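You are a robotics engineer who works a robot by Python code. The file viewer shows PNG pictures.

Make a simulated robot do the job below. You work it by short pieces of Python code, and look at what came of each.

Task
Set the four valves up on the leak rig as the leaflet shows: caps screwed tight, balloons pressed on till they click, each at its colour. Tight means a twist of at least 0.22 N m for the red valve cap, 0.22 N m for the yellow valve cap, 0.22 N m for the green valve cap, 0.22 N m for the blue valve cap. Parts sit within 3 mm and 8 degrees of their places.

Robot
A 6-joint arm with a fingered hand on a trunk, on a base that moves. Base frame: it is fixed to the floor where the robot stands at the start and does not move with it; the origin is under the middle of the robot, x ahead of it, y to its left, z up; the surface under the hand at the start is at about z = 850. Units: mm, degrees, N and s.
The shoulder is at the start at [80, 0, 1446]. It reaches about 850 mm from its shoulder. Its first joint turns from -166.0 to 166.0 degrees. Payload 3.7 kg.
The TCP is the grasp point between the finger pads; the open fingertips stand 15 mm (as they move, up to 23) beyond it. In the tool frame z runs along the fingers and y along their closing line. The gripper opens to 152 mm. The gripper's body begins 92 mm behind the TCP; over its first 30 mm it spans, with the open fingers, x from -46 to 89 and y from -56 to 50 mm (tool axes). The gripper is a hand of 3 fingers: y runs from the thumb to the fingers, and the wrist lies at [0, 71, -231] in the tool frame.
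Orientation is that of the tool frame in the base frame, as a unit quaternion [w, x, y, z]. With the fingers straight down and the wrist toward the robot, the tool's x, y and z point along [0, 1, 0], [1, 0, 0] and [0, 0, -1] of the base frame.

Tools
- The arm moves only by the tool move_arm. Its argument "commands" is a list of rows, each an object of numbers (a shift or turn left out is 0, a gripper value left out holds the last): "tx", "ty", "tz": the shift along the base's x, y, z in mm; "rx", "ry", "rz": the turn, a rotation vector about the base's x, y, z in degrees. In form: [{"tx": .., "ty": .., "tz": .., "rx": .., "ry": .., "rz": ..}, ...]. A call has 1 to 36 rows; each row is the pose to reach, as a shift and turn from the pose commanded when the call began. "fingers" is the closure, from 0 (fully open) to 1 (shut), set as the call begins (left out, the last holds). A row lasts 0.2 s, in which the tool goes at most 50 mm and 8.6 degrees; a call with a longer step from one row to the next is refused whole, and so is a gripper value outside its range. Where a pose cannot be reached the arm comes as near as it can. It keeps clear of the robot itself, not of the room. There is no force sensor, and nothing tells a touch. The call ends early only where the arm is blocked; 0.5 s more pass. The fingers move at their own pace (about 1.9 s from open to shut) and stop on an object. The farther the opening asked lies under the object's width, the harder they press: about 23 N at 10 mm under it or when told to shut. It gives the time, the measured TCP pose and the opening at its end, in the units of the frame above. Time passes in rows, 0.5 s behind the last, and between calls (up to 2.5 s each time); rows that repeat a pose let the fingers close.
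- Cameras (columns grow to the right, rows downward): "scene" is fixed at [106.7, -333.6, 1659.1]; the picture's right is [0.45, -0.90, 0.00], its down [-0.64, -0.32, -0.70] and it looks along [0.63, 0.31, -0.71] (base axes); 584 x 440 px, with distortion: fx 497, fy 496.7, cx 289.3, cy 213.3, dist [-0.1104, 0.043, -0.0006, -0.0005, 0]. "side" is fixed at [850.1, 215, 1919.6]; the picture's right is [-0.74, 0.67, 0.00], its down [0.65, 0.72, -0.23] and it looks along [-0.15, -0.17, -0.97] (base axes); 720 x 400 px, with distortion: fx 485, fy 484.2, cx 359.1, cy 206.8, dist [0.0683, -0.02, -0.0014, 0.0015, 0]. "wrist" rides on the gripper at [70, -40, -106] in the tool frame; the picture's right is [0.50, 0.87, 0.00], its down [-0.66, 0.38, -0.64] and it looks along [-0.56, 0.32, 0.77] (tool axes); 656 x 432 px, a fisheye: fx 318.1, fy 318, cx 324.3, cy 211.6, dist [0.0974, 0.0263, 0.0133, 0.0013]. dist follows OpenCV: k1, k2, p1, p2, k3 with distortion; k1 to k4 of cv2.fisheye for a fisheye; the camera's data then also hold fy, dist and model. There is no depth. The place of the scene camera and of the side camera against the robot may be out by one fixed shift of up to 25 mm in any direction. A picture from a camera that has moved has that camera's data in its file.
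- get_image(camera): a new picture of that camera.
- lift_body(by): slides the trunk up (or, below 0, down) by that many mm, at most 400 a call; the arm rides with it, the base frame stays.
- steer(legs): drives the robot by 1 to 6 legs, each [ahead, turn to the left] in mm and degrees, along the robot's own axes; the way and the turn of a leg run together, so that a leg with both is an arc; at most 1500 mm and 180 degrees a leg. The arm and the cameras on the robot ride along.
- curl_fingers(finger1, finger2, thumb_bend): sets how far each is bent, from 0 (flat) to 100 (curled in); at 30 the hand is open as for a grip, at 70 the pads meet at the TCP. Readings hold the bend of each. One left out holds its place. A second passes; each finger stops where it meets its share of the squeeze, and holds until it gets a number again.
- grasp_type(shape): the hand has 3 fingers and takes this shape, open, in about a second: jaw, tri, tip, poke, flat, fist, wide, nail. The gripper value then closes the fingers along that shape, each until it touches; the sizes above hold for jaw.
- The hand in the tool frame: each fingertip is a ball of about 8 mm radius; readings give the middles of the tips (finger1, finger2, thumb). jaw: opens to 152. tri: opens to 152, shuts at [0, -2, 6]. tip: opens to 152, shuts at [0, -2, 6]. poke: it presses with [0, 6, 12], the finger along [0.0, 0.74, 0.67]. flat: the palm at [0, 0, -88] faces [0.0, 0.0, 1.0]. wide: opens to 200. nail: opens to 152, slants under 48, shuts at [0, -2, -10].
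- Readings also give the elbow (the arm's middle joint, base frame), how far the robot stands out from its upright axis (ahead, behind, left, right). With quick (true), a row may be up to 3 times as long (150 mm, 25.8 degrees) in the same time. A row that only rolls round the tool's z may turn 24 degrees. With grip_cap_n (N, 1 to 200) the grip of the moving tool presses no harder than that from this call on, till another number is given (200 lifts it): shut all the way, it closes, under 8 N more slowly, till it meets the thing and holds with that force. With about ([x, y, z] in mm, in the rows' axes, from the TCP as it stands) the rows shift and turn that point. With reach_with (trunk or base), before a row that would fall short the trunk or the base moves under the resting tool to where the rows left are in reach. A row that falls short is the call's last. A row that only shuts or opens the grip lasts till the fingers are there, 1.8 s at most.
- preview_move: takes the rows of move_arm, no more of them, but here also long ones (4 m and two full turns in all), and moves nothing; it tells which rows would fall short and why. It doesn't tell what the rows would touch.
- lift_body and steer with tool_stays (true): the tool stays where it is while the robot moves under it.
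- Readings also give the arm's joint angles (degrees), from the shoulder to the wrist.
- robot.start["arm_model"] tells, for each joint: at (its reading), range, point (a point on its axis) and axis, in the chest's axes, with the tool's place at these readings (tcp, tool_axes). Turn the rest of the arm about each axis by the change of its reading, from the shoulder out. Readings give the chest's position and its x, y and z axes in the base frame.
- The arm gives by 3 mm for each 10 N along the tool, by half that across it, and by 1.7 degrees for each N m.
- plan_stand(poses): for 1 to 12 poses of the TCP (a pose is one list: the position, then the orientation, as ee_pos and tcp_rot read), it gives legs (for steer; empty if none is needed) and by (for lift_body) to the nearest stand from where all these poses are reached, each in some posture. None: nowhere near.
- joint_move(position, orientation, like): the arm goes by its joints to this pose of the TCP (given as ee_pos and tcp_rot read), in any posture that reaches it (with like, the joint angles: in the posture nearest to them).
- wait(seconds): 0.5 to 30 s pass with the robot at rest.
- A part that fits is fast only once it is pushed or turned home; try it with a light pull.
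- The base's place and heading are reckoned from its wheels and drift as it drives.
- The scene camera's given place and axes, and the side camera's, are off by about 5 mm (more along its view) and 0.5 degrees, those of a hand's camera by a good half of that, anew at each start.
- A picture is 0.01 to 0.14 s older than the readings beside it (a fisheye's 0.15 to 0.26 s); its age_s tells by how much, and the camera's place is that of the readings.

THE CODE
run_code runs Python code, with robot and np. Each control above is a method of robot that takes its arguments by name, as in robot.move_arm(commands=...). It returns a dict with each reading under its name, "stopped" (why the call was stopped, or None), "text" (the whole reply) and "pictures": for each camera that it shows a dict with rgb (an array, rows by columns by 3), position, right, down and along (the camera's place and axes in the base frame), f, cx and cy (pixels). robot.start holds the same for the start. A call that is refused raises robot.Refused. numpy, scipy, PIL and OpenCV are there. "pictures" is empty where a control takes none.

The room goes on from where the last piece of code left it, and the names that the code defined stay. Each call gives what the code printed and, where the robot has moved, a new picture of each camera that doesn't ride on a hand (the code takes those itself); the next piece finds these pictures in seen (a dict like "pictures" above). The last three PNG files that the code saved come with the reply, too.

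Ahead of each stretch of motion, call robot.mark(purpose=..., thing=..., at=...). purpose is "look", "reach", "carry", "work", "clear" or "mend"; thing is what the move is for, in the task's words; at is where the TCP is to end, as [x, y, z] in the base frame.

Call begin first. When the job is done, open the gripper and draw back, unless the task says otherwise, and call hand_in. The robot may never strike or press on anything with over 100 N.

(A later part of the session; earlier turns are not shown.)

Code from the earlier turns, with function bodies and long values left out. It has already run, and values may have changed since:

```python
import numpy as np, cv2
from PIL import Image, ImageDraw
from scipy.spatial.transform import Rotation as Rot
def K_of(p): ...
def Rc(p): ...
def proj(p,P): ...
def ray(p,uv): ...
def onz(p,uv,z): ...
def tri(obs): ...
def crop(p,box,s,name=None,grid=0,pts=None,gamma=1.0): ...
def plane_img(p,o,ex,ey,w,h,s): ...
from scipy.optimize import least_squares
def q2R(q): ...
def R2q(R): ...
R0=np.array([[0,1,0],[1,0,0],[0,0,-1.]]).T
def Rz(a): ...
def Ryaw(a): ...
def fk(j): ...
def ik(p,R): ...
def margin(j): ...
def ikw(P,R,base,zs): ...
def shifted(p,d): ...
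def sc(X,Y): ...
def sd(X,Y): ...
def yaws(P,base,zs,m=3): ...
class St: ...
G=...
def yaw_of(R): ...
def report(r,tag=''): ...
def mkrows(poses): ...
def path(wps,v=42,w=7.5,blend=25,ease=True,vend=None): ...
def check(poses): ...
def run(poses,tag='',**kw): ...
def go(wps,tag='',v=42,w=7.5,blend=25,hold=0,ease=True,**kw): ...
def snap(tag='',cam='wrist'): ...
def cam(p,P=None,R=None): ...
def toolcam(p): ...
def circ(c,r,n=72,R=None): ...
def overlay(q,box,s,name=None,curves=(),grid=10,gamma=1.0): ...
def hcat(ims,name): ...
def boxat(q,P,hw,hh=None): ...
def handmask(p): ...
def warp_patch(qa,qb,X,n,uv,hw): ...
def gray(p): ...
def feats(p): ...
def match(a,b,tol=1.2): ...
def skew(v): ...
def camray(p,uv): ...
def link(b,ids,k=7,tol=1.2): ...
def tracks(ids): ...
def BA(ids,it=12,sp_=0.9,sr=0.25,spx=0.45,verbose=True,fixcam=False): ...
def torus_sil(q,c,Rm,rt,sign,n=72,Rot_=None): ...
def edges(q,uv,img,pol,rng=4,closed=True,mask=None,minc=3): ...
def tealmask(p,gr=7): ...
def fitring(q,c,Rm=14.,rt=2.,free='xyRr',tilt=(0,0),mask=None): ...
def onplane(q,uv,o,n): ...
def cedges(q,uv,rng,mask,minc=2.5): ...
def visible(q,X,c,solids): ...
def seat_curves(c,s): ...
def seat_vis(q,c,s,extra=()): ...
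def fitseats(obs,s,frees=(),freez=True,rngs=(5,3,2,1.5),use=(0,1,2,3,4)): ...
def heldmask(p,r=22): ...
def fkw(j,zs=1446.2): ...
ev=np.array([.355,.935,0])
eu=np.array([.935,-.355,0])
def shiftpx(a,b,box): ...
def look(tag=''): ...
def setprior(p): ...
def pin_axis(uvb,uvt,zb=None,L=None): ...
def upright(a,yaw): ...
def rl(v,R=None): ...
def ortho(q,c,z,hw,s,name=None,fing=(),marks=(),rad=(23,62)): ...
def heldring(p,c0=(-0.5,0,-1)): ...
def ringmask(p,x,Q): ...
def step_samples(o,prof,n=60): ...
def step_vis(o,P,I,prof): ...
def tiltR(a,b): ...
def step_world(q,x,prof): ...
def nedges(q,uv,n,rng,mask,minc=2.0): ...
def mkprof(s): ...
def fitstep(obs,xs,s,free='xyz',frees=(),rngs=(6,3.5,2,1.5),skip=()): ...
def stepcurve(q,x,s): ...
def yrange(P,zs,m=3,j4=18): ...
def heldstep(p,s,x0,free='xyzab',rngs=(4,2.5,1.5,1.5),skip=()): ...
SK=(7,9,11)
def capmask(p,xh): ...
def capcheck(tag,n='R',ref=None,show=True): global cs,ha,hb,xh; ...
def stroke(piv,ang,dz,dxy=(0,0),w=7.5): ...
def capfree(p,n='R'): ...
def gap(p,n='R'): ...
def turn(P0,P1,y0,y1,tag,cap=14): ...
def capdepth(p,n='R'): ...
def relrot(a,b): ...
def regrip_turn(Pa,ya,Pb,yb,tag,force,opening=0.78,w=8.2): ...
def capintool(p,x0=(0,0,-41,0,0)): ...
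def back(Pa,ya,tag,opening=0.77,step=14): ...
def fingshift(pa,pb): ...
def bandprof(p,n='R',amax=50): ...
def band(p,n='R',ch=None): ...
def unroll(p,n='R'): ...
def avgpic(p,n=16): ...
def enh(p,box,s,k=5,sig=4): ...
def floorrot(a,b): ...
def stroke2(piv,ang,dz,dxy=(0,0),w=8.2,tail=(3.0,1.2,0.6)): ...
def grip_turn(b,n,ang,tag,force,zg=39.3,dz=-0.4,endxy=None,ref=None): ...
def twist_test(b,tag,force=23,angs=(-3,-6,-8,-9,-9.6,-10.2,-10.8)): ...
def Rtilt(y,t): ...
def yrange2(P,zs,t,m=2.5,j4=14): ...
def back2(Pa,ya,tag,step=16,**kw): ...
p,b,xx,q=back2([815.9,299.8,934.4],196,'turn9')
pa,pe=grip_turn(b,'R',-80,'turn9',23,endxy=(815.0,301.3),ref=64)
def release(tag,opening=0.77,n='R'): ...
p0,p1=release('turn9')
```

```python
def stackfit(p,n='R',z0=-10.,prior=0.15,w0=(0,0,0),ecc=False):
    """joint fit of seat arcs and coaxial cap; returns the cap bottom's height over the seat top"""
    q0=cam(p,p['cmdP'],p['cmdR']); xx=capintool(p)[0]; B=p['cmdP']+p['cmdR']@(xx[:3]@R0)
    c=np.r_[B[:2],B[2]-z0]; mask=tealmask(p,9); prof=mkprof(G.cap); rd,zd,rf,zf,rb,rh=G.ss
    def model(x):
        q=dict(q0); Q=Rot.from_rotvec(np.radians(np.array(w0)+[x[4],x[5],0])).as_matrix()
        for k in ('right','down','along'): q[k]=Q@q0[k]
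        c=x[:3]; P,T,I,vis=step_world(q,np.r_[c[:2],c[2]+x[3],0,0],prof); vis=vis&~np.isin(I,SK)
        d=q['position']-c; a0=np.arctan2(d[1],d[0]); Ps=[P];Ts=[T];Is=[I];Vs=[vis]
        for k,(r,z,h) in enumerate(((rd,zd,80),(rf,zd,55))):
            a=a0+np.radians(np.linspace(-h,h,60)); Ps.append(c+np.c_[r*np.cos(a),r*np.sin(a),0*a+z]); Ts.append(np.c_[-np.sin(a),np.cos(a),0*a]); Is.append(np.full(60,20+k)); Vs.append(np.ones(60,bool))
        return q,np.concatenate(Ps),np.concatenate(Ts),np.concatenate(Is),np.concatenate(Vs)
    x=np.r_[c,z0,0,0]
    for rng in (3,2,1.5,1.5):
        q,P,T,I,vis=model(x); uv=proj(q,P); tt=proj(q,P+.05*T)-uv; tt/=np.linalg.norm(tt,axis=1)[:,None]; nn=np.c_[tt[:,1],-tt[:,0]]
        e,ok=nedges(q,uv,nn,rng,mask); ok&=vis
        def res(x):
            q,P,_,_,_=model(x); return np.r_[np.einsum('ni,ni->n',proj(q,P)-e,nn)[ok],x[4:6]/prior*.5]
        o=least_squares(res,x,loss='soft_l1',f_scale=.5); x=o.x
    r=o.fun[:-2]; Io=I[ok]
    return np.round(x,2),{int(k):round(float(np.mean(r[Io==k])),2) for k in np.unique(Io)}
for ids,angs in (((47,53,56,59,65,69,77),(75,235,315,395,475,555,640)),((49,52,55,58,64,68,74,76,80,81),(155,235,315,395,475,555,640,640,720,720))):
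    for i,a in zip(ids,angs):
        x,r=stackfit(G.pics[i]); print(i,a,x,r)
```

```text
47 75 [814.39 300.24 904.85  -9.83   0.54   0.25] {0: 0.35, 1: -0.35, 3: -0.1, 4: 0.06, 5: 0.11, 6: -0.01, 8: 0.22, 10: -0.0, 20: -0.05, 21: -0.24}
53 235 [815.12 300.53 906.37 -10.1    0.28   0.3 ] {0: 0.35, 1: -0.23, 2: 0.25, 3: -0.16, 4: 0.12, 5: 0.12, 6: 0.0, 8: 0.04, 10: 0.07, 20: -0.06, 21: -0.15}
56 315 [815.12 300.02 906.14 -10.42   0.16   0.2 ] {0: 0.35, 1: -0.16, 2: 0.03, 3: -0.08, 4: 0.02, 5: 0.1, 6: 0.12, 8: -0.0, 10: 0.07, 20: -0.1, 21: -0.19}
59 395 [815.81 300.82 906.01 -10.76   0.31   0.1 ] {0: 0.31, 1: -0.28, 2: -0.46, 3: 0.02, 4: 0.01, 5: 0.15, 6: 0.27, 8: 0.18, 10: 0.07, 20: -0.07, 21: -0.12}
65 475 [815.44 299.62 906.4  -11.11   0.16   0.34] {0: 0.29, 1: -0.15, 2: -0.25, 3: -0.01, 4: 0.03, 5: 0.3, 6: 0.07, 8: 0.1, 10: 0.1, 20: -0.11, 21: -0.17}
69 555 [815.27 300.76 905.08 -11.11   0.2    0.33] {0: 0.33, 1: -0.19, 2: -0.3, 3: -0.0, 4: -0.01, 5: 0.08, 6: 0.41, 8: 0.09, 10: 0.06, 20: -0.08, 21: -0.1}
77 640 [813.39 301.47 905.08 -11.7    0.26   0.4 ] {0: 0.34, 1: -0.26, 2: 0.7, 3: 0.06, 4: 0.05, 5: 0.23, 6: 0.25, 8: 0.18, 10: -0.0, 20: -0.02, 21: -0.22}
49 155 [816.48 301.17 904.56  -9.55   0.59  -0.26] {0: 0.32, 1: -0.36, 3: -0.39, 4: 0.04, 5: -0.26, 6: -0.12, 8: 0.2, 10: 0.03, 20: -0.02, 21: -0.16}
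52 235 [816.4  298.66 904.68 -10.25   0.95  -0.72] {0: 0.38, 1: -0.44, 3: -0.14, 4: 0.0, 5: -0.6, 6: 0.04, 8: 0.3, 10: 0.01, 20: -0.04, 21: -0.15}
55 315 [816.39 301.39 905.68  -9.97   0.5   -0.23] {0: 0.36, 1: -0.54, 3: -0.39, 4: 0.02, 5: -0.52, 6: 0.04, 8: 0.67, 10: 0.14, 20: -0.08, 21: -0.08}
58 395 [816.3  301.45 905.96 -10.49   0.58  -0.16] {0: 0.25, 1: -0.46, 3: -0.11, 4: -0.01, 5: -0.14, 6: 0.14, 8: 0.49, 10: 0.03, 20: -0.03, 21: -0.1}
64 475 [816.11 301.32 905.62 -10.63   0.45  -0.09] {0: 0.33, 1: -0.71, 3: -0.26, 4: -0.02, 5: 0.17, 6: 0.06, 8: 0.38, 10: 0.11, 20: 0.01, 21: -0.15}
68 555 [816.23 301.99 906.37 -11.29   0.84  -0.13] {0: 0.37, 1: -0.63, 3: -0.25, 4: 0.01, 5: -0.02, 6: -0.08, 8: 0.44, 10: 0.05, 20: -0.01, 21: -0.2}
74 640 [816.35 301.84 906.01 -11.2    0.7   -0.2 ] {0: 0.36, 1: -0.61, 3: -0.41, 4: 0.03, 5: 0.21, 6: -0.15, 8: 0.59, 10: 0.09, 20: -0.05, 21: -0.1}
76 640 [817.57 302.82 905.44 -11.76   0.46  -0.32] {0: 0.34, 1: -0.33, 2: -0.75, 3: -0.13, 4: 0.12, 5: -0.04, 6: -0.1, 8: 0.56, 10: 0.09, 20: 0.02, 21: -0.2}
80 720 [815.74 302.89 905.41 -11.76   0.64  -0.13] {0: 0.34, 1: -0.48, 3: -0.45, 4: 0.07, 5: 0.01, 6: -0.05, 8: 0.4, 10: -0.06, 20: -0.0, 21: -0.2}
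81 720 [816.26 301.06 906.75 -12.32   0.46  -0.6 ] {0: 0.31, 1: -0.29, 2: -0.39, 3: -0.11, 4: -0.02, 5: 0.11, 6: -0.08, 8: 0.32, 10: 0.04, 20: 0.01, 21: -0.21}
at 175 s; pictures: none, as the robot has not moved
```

```python
p,b,xx,q=back2([815.0,300.3,933.2],196,'turn10'); print('band',band(p),stackfit(p)[0])
pa,pe=grip_turn(b,'R',-80,'turn10',23,zg=39.6,dz=-0.2,endxy=(815.6,301.0),ref=64)
p0,p1=release('turn10'); print(stackfit(p0)[0],stackfit(p1)[0])
hcat([crop(G.pics[i],(285,85,365,150),5,gamma=.6) for i in (76,81,p1['id'])],'a.png')
```

```text
turn10 back t=177.1 cmd=[815.  300.3 933.2] yaw=-164.0 meas-cmd=[ 2.7 -1.5 -0.1] drot=[-0.07, -0.09, 0.1] open=35.3 stopped=None
    j [-25.6, 28.0, 0.0, 70.2, -12.6, -60.1, -160.4] tips [[23.5, 12.4, 5.9], [-21.3, 13.0, 6.2], [0.3, -26.7, 6.0]] bend [61.0, 61.0, 61.0] zs 1446.8
   rest rd-cmd [ 3.2 -1.5  0.2] [ 0.    0.   -0.06] fk-cmd [ 3.06 -1.34  1.19] open 35.3 [[23.5, 12.4, 5.9], [-21.3, 13.0, 6.2], [0.3, -26.7, 6.0]]
pic 82 wrist turn10 back
 cap in tool [ 0.37  0.23 38.81] (0.34, 186) base offset [ -0.11  -0.42 -38.81]
band (np.float64(-18.75), np.float64(-11.15), np.float64(7.6)) [814.09 301.06 906.16 -11.82   0.44   0.24]
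turn10 grip t=179.2 cmd=[814.9 300.  933.8] yaw=-164.0 meas-cmd=[ 1.2 -0.9  0.6] drot=[0.14, 0.18, -0.15] open=17.8 stopped=None
    j [-25.5, 28.1, 0.0, 70.2, -12.5, -60.3, -160.3] tips [[15.7, 8.5, 5.9], [-16.5, 8.8, 5.9], [0.2, -17.2, 5.9]] bend [65.0, 65.0, 66.0] zs 1446.8
pic 83 wrist turn10 grip
 gripped: cap in tool [ 0.21  0.04 38.97] (0.32, 128)
turn10 t=181.9 cmd=[815.8 301.1 933.6] yaw=116.0 meas-cmd=[-0.2 -1.7  0.5] drot=[0.31, 0.19, 0.13] open=17.8 stopped=None
    j [-30.8, 51.4, 0.0, 24.7, -38.7, -87.2, -71.7] tips [[15.7, 8.5, 5.9], [-16.5, 8.8, 5.9], [-0.6, -15.9, 6.8]] bend [65.0, 65.0, 66.0] zs 1445.4
pic 84 wrist turn10
 end: cap in tool [ 0.4   0.22 38.69] (0.33, 130) band [-17.65, -11.25, 6.4]
 twist against free stroke (array([ 0.  , -0.09,  0.9 ]), 261, 0.72)
pic 85 wrist turn10 held
turn10 release t=183.0 cmd=[815.8 301.1 933.6] yaw=116.0 meas-cmd=[ 1.8 -1.8  1. ] drot=[0.2, 0.16, -0.12] open=37.0 stopped=None
    j [-30.8, 51.8, 0.0, 24.2, -38.8, -87.1, -71.6] tips [[23.5, 12.8, 5.4], [-23.2, 12.9, 6.6], [-0.3, -26.2, 6.3]] bend [60.0, 61.0, 60.0] zs 1447.0
pic 86 wrist turn10 released
 unwind cam (array([-0.14, -0.18, -0.86]), 267, 0.67) reading [-0.11 -0.03 -0.25] joints [ 0.   0.4  0.  -0.5 -0.1  0.1  0.1] band [-18.25, -11.35, 6.9]
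[816.26 302.86 906.74 -12.23   0.57  -0.23] [815.18 301.99 905.47 -12.56   0.5   -0.42]
at 183 s; pictures: scene, side, a.png
```

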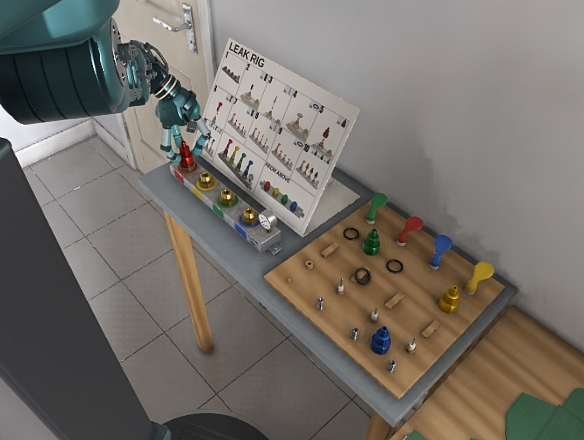

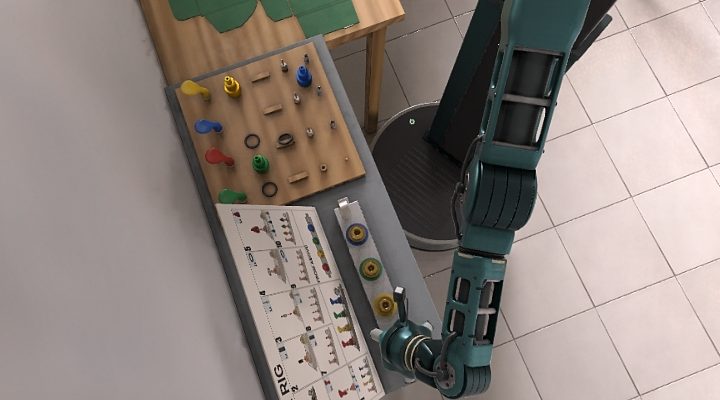

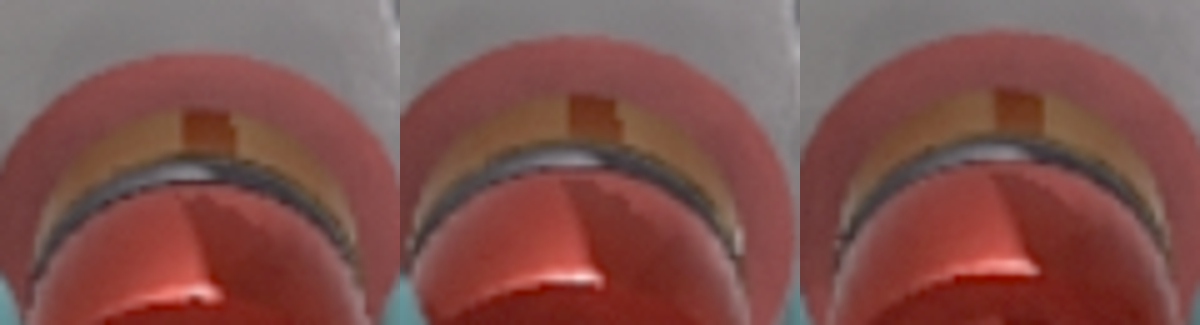

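```python
LO=np.array([760,-38,849.]); lup=np.array([141,-53,256.]); lup/=np.linalg.norm(lup); ev3=np.r_[ev[:2],0]; eu3=np.r_[eu[:2],0]; ln=np.cross(ev3,lup); ln/=np.linalg.norm(ln)
def scenepts(q,uv):
    o=q['position']; d=np.atleast_2d(ray(q,uv)); out=[]; kind=[]
    for r in d:
        t=((LO-o)@ln)/(r@ln); X=o+r*t
        if t>0 and 5<(X-LO)@lup<295 and 5<(X-LO)@ev3<400: out.append(X); kind.append(0); continue
        if r[2]<-.1:
            H=o+r*((850-o[2])/r[2]); u,v=H@eu3,H@ev3
            if (u<545) or (v>690 and r@eu3<.2):
                X=o+r*min(-o[2]/r[2],2500)
                if np.linalg.norm(X[:2]-[290,20])>480: out.append(X); kind.append(1); continue
        out.append(o); kind.append(-1)
    return np.array(out),np.array(kind)
def egomotion(a,b):
    pa,pb=G.pics[a],G.pics[b]; qa=cam(pa,pa['cmdP'],pa['cmdR']); qb=cam(pb,pb['cmdP'],pb['cmdR'])
    ga,gb=[cv2.cvtColor(p['rgb'],cv2.COLOR_RGB2GRAY) for p in (pa,pb)]
    m=~(handmask(pa)|handmask(pb)); m=cv2.erode(m.astype(np.uint8),np.ones((15,15),np.uint8))
    ua=cv2.goodFeaturesToTrack(ga,900,.004,5,mask=m)[:,0]; X,k=scenepts(qa,ua); s=k>=0; ua,X,k=ua[s],X[s],k[s]
    u0=proj(qb,X).astype(np.float32)
    ub,st,er_=cv2.calcOpticalFlowPyrLK(ga,gb,ua,u0,winSize=(15,15),maxLevel=1,flags=cv2.OPTFLOW_USE_INITIAL_FLOW,criteria=(3,50,.001)); s=st[:,0]>0; ub,X,k=ub[s],X[s],k[s]
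    def res(x):
        Q=Rot.from_rotvec(np.radians(x[3:])).as_matrix(); return (proj(cam(pb,pb['cmdP']+x[:3],Q@pb['cmdR']),X)-ub).ravel()
    o=least_squares(res,np.zeros(6),loss='cauchy',f_scale=.2)
    return np.round(o.x,2),[(k==i).sum().item() for i in (0,1)],round(float(np.median(np.abs(o.fun))),2)
for a,b in ((75,76),(80,81),(85,86),(76,81),(81,86),(76,75),(76,80),(76,85),(76,49),(76,55),(76,58),(76,64),(76,68),(53,54),(56,57),(59,60),(65,66),(69,70),(77,78),(82,83)):
    ra,rb=G.pics[a],G.pics[b]; dP=(np.array(rb['rd']['ee_pos'])-rb['cmdP'])-(np.array(ra['rd']['ee_pos'])-ra['cmdP'])
    dR=np.degrees(Rot.from_matrix(q2R(rb['rd']['tcp_rot'])@rb['cmdR'].T).as_rotvec()-Rot.from_matrix(q2R(ra['rd']['tcp_rot'])@ra['cmdR'].T).as_rotvec())
    print(a,b,*egomotion(a,b),'reading',np.round(dP,1),np.round(dR,2))
```

```text
75 76 [-1.   -1.32  0.82 -0.42 -0.03  0.06] [220, 213] 0.27 reading [-1.8 -2.1 -1.3] [-0.47  0.02  0.11]
80 81 [ 0.53  1.82 -1.05 -0.45 -0.21 -0.51] [192, 183] 0.09 reading [-0.7  0.2 -2. ] [-0.2  -0.16 -0.22]
85 86 [ 1.39  0.86  1.44 -0.2  -0.19 -0.8 ] [182, 115] 0.44 reading [ 2.  -0.1  0.5] [-0.11 -0.03 -0.25]
76 81 [ 1.95  1.92 -0.99 -0.09 -0.17 -0.01] [176, 226] 0.43 reading [0.9 0.6 0. ] [-0.07 -0.24  0.  ]
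81 86 [ 0.82 -0.85  1.07 -0.03  0.06 -0.14] [219, 250] 0.17 reading [1.7 0.  1. ] [ 0.09  0.14 -0.14]
76 75 [ 0.97  1.32 -0.78  0.42  0.03 -0.05] [204, 212] 0.23 reading [1.8 2.1 1.3] [ 0.47 -0.02 -0.11]
76 80 [1.42 0.13 0.05 0.34 0.04 0.49] [171, 211] 0.32 reading [1.6 0.4 2. ] [ 0.13 -0.08  0.22]
76 85 [ 1.39  0.24 -1.22  0.09  0.12  0.63] [171, 197] 1.35 reading [0.5 0.7 0.5] [ 0.13 -0.08  0.11]
76 49 [ 1.01  1.87  1.02  0.16 -0.07 -0.16] [184, 222] 0.43 reading [1.1 0.9 2. ] [ 0.02 -0.11 -0.14]
76 55 [ 0.99  1.51 -0.62  0.08 -0.04 -0.48] [181, 177] 0.65 reading [1.  2.7 1.2] [ 0.02 -0.11 -0.36]
76 58 [ 0.9   1.48 -0.46  0.23 -0.02 -0.41] [184, 221] 0.35 reading [1.7 1.9 0.2] [ 0.24 -0.05 -0.36]
76 64 [ 1.09  1.53 -0.66  0.04  0.13 -0.21] [184, 212] 0.47 reading [ 1.4  0.9 -0.3] [ 0.1   0.03 -0.25]
76 68 [ 1.02  1.46 -0.45  0.4   0.08 -0.  ] [176, 220] 0.38 reading [1.4 1.4 1.7] [0.33 0.08 0.11]
53 54 [-1.06  0.27  0.64  0.07  0.16 -0.06] [61, 351] 0.24 reading [0.7 0.  1. ] [ 0.05  0.25 -0.09]
56 57 [-1.54 -0.24  0.63 -0.03  0.29 -0.12] [60, 315] 0.64 reading [-0.5 -0.8  0.6] [ 0.02  0.41 -0.32]
59 60 [-0.63 -0.18  0.22 -0.03  0.34 -0.07] [61, 359] 0.27 reading [-0.6 -0.   0.1] [ 0.02  0.41 -0.09]
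65 66 [-1.2  -0.53  0.62  0.03  0.35 -0.03] [59, 311] 0.67 reading [-1.8  1.5  0.2] [-0.07  0.48 -0.09]
69 70 [-0.01  0.62 -0.8   0.02  0.4  -0.01] [72, 371] 0.24 reading [1.7 2.4 0.7] [ 0.09  0.5  -0.16]
77 78 [-1.43 -0.69  0.11 -0.03  0.24 -0.1 ] [69, 390] 0.33 reading [-0.7 -1.1 -0.6] [-0.02  0.16  0.  ]
82 83 [ 0.09  0.11 -0.25  0.    0.09 -0.02] [71, 375] 0.49 reading [-2.   0.6  0.4] [ 0.14  0.18 -0.09]
at 183 s; pictures: none, as the robot has not moved
```

```python
bR=np.array([834,-238,880.])
out=[]
for p in G.pics:
    if p['cam']!='wrist': continue
    q=cam(p); uv=proj(q,bR)[0]; d=np.linalg.norm(q['position']-bR)
    if 0<uv[0]<656 and 0<uv[1]<432 and d<520:
        hm=handmask(p)[int(uv[1]),int(uv[0])]
        out.append(p['id']); print(p['id'],p['tag'],np.round(p['cmdP']),round(yaw_of(p['cmdR'])),np.round(uv),round(d),hm)
ims=[crop(G.pics[i],boxat(cam(i),bR,60),3) for i in out]
W=4; H=(len(ims)+W-1)//W; im=Image.new('RGB',(360*W,360*H))
for k,i in enumerate(ims): im.paste(i,(360*(k%W),360*(k//W))); ImageDraw.Draw(im).text((360*(k%W)+5,360*(k//W)+5),str(out[k]),fill=(255,255,0))
im.save('a.png')
crop(seen['scene'],(340,170,520,310),6,'b.png',grid=20); crop(seen['side'],(165,65,285,215),6,'c.png',grid=20)
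```

```text
0 start [533. -71. 922.] 0 [466. 366.] 441 True
28 nail open [ 675. -127.  950.] 105 [ 73. 179.] 284 True
29 nail 0.7 [ 673. -126.  895.] 105 [ 26. 228.] 255 False
30 nail 0.7 b [ 673. -126.  895.] 105 [ 26. 228.] 255 False
31 ringC low [ 738. -155.  864.] 101 [ 67. 249.] 184 False
32 ringC touch [ 736. -156.  856.] 101 [ 58. 265.] 182 False
33 ringC grip [ 736. -156.  856.] 101 [ 58. 265.] 182 False
34 ringC lift [ 736. -156.  888.] 101 [ 90. 220.] 198 False
39 overCapR [ 616. -199.  962.] 76 [231. 300.] 351 False
40 atCapR [ 616. -201.  897.] 76 [220. 357.] 322 False
41 liftCapR [ 616. -201.  965.] 76 [233. 298.] 353 False
at 183 s; pictures: a.png, b.png, c.png
```

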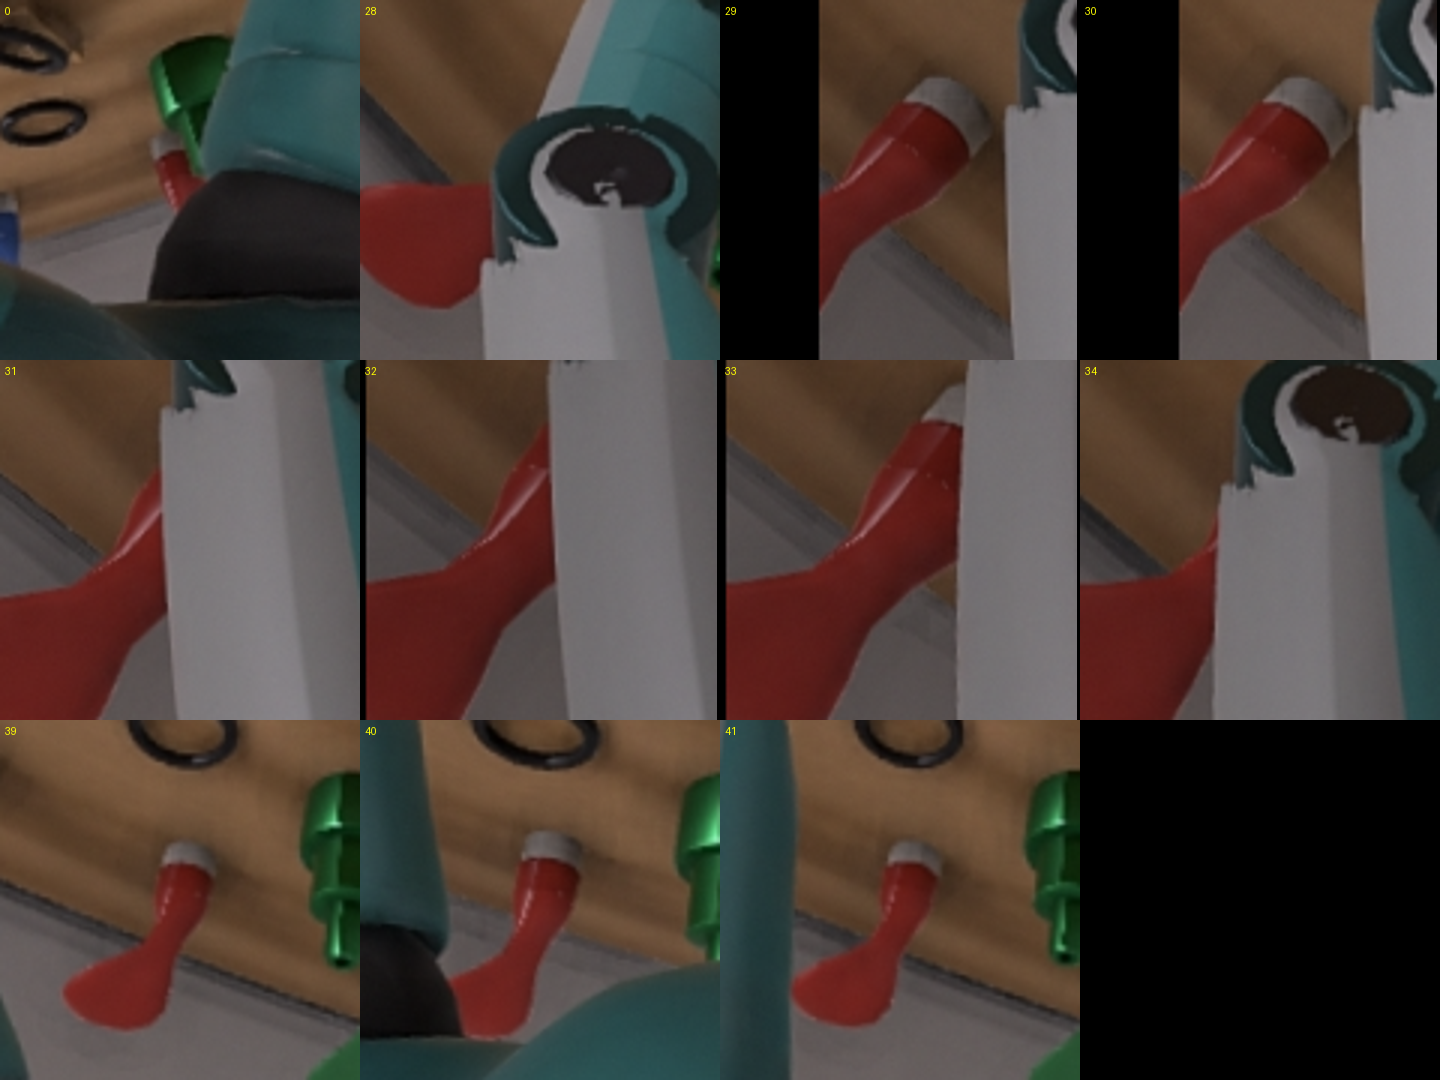

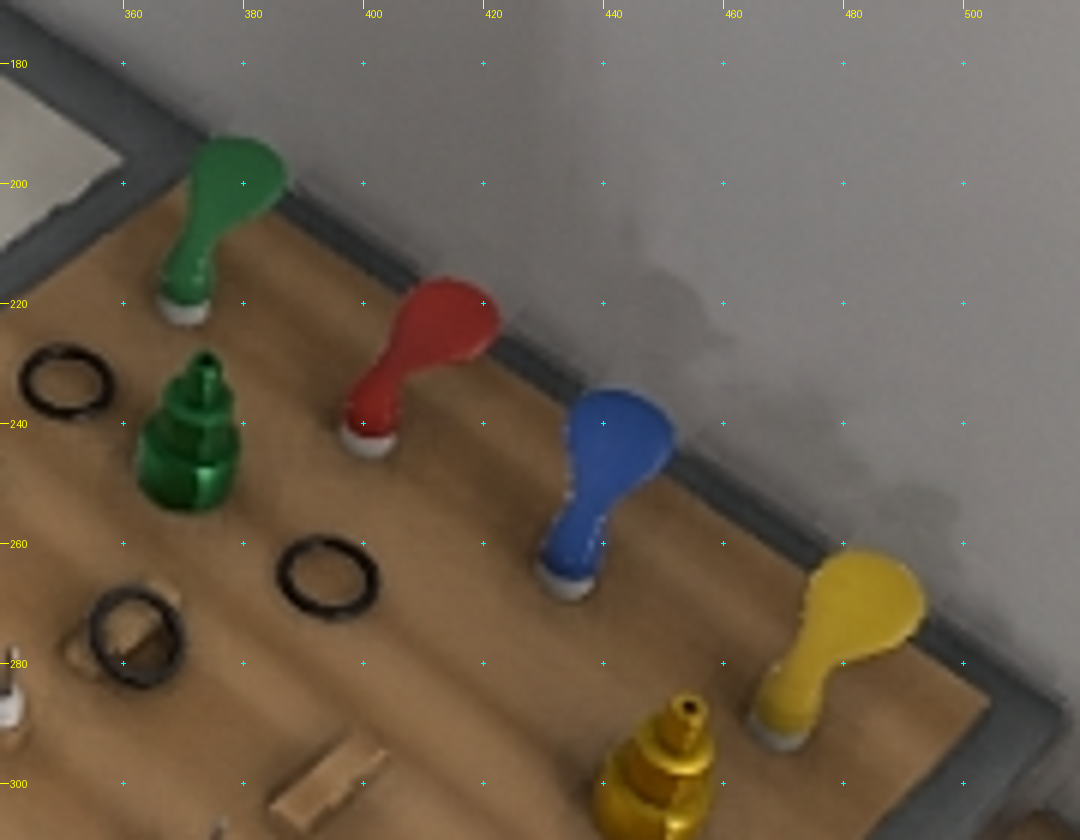

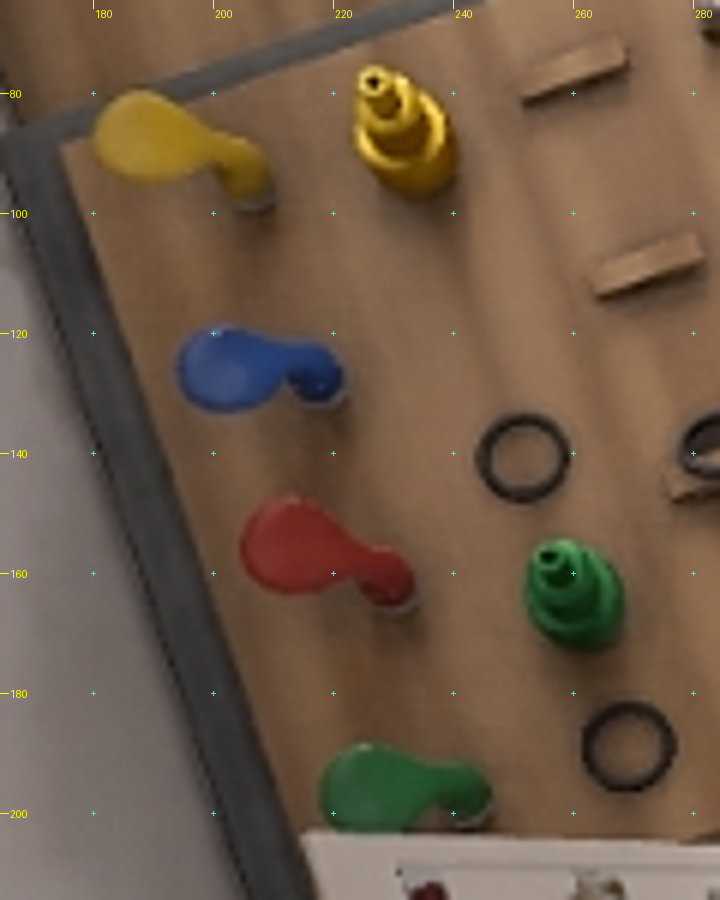

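```python
print([k for k in vars(G)])
print([ (p['id'],p['cam'],p['tag']) for p in G.pics if p['cam']!='wrist'])
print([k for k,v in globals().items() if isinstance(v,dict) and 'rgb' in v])
hcat([crop(G.pics[29],(0,170,100,300),7,grid=10,gamma=.7),crop(G.pics[39],(180,270,280,360),7,grid=10,gamma=.7)],'a.png')
crop(G.pics[39],(0,0,656,432),2,'b.png',gamma=.8)
crop(G.pics[34],(0,0,656,432),2,'c.png',gamma=.8)
```

```text
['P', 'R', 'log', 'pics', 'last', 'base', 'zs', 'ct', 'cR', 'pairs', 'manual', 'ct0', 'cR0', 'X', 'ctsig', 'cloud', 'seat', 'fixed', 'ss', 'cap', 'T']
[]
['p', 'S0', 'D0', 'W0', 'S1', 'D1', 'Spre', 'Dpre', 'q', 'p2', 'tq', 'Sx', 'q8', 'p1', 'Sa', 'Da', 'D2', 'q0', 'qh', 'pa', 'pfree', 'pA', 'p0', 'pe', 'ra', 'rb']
at 183 s; pictures: a.png, b.png, c.png
```

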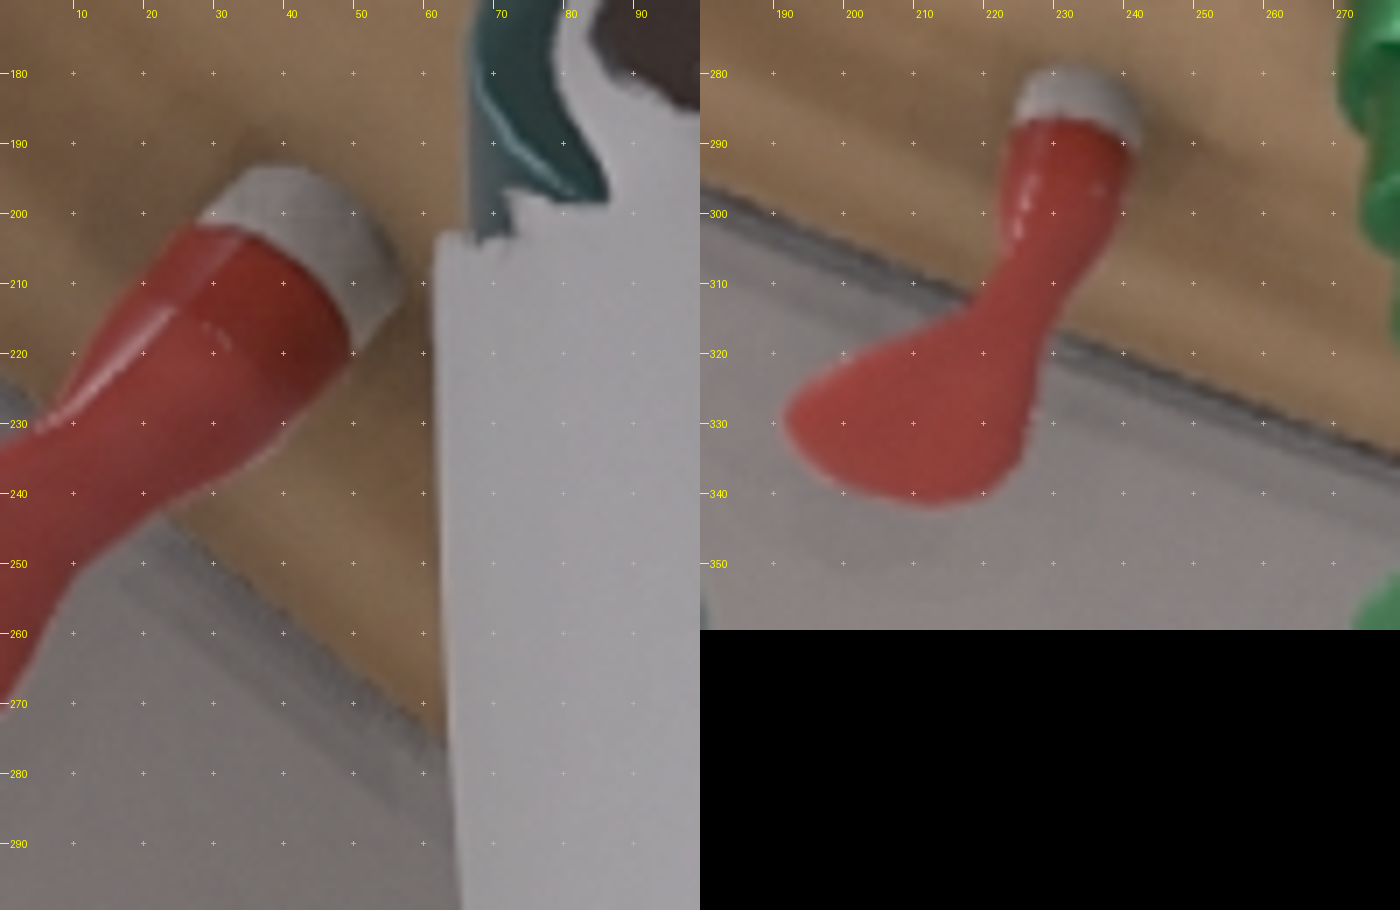

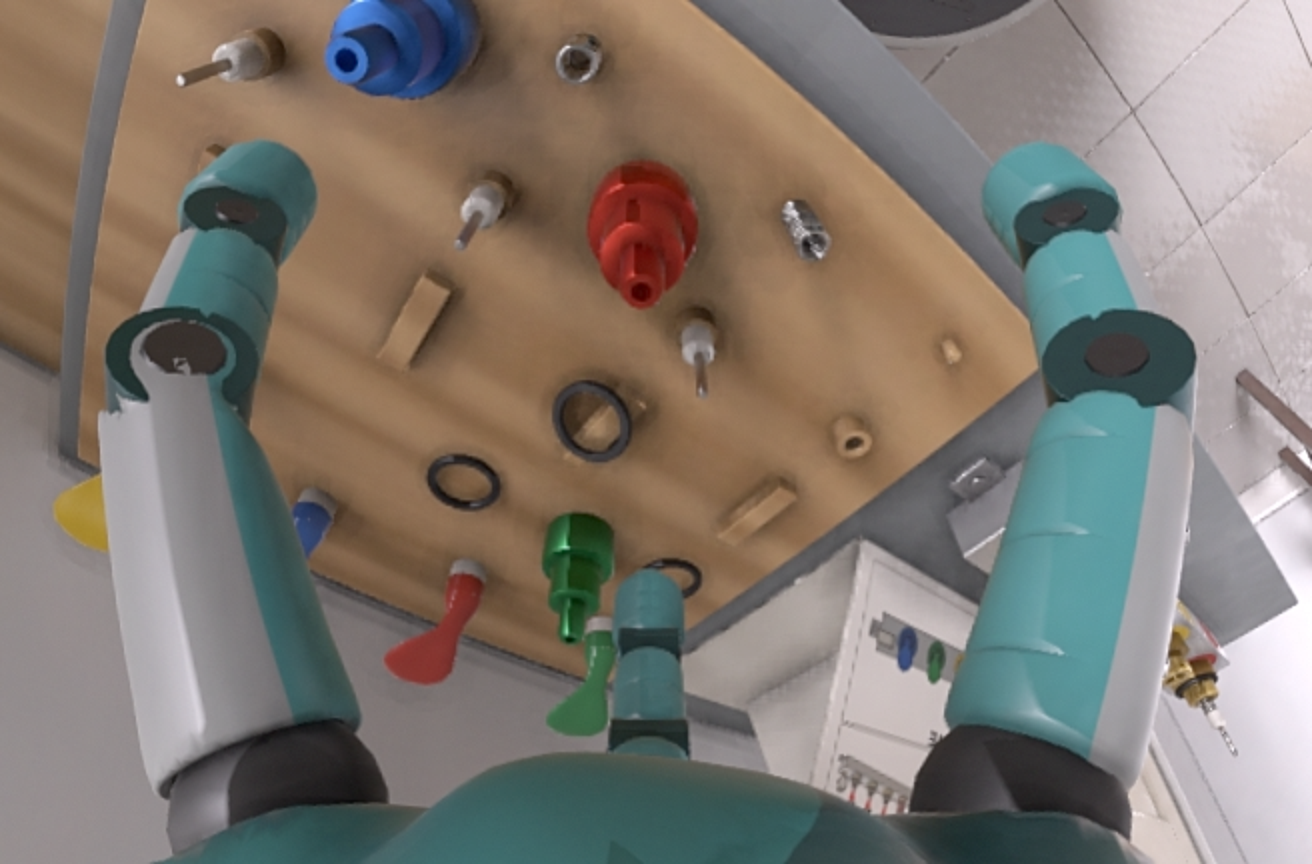

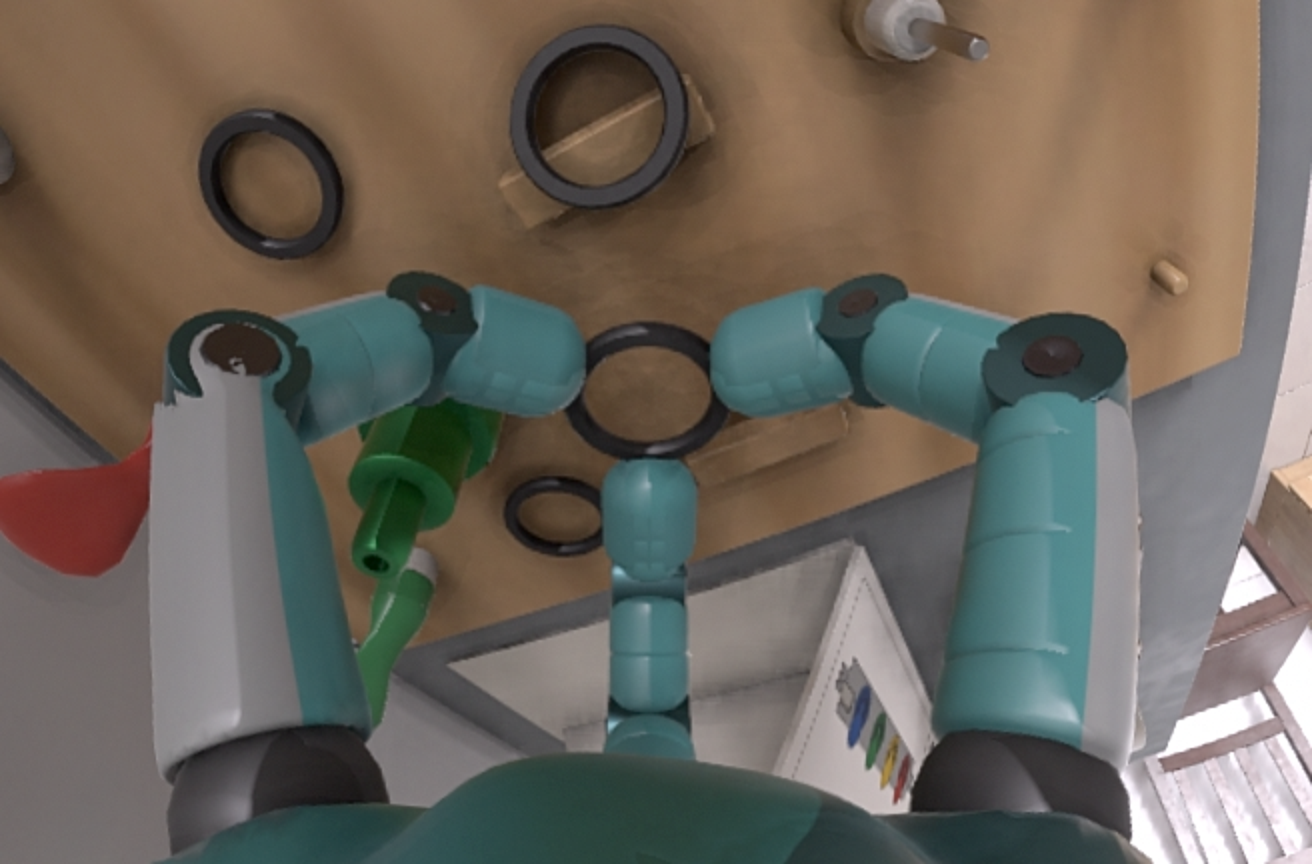

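```python
print(G.fixed if not isinstance(G.fixed,dict) else {k:(v if not isinstance(v,dict) else list(v)) for k,v in G.fixed.items()})
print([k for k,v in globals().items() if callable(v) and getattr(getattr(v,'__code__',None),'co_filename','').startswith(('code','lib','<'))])
print(type(G.cloud), np.shape(G.cloud))
crop(seen['side'],(0,0,720,400),2,'a.png',grid=50); crop(seen['scene'],(0,0,584,440),2,'b.png',grid=50)
```

```text
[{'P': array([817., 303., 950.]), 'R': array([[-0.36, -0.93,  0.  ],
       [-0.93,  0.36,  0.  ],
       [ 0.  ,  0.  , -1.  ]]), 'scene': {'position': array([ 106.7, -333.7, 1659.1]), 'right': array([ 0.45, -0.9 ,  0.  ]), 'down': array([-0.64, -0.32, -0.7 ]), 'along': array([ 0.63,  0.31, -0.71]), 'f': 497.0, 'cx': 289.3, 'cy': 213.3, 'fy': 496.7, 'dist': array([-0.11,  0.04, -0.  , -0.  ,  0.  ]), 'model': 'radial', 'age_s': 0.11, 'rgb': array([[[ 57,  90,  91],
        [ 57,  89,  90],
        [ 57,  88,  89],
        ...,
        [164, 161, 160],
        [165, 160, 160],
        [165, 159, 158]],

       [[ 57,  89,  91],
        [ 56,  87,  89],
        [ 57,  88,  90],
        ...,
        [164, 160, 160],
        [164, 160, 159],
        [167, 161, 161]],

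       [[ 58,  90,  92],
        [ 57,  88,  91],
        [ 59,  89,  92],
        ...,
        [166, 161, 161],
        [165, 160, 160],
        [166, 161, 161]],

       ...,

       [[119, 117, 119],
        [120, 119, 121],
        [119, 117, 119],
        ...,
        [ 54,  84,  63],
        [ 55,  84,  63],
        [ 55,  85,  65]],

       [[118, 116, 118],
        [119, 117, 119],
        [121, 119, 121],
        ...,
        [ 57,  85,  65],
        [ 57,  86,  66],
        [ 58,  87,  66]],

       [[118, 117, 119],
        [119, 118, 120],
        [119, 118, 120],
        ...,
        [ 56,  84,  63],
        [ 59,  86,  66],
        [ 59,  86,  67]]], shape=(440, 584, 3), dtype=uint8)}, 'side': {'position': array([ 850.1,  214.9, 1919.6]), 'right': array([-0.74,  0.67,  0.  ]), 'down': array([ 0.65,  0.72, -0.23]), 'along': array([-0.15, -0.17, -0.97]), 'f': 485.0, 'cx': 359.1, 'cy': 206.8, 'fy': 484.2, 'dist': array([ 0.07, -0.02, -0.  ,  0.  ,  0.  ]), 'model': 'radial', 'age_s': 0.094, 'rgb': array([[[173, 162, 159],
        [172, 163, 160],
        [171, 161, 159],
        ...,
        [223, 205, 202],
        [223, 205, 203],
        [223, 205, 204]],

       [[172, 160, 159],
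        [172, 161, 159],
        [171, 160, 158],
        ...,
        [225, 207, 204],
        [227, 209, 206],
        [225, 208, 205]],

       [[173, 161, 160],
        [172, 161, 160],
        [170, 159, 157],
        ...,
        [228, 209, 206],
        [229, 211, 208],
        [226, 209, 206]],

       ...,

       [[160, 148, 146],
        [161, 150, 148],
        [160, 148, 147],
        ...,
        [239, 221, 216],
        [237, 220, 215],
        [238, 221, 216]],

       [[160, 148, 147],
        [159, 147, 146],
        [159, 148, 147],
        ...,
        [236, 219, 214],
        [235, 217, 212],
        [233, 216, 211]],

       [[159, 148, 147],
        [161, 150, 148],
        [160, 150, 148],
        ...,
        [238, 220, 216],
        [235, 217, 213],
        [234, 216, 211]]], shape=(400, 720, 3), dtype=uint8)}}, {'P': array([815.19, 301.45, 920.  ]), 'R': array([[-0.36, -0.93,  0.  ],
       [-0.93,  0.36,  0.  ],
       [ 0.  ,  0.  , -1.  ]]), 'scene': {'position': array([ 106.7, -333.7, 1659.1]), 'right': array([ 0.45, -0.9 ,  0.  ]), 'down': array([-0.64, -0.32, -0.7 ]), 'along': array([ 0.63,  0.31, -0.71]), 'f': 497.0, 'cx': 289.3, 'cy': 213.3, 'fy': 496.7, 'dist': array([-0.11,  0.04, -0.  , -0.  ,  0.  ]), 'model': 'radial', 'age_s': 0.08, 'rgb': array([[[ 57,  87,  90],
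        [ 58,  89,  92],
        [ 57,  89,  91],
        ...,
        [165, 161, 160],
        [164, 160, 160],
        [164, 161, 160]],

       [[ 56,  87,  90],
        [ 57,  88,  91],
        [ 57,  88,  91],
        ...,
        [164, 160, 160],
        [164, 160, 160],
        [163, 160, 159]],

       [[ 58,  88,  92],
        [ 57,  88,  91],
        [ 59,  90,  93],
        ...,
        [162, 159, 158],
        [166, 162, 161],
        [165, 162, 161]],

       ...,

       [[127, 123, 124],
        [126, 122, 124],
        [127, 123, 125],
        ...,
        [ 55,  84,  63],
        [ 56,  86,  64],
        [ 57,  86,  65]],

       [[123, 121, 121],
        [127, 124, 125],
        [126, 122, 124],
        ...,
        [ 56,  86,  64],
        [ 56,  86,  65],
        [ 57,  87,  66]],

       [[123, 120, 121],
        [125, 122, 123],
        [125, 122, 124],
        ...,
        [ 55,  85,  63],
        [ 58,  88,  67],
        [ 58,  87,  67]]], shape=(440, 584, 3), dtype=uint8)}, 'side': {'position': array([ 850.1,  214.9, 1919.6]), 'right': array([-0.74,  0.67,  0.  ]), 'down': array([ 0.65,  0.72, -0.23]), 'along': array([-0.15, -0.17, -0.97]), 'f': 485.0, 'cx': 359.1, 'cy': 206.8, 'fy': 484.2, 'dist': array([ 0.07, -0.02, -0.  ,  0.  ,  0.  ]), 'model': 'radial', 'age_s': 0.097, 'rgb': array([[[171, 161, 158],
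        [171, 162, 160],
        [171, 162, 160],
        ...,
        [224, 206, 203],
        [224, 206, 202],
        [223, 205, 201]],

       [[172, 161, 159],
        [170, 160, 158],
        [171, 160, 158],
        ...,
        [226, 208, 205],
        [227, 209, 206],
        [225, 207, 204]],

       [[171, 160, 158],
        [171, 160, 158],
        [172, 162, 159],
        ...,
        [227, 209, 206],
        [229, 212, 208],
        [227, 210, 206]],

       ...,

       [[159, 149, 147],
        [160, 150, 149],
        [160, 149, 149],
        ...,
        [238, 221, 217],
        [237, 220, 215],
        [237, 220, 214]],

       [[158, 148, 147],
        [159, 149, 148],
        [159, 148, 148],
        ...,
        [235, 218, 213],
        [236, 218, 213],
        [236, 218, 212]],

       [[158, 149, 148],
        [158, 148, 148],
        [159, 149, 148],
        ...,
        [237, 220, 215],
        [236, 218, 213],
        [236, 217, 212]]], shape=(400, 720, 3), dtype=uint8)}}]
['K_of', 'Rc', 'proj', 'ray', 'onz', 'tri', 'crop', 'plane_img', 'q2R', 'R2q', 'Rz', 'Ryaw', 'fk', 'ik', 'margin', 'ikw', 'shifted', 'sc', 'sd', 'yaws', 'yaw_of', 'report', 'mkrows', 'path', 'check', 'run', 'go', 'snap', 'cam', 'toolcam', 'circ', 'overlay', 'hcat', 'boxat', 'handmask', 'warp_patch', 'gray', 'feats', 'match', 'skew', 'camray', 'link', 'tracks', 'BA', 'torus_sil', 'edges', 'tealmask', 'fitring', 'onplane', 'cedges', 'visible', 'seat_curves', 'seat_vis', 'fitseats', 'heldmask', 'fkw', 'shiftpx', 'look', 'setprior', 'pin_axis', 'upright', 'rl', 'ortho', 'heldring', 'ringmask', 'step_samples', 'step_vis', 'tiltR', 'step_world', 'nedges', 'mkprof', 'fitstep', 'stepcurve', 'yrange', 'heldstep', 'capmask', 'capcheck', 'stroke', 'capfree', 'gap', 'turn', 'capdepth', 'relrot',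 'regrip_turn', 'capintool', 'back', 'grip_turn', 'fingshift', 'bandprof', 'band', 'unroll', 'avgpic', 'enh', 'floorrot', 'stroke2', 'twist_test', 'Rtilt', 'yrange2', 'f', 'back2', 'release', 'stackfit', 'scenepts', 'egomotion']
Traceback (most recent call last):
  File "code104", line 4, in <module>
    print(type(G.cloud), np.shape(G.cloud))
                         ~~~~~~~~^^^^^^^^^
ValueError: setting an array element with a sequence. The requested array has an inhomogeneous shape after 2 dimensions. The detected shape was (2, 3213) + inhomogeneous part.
at 183 s; pictures: none, as the robot has not moved
```

```python
crop(seen['side'],(0,0,720,400),2,'a.png',grid=50); crop(seen['scene'],(0,0,584,440),2,'b.png',grid=50)
C=np.array([c for c in G.cloud[0]]) if np.ndim(G.cloud[0][0])==1 else np.array(G.cloud[1]); print(C.shape)
u=C@eu3; v=C@ev3; s=(u>880)&(u<1200)&(v>-400)&(v<500); print(np.histogram(u[s],bins=np.arange(880,1200,10)))
```

```text
(3213, 3)
(array([ 5,  3,  1,  2, 10,  1,  0,  0,  2,  1,  1,  0,  0,  0,  0,  0,  0,  0,  0,  0,  0,  0,  0,  0,  0,  0,  0,  0,  0,  0,  0]), array([ 880,  890,  900,  910,  920,  930,  940,  950,  960,  970,  980,  990, 1000, 1010, 1020, 1030, 1040, 1050, 1060, 1070, 1080, 1090, 1100, 1110, 1120, 1130, 1140,
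       1150, 1160, 1170, 1180, 1190]))
at 183 s; pictures: a.png, b.png
```

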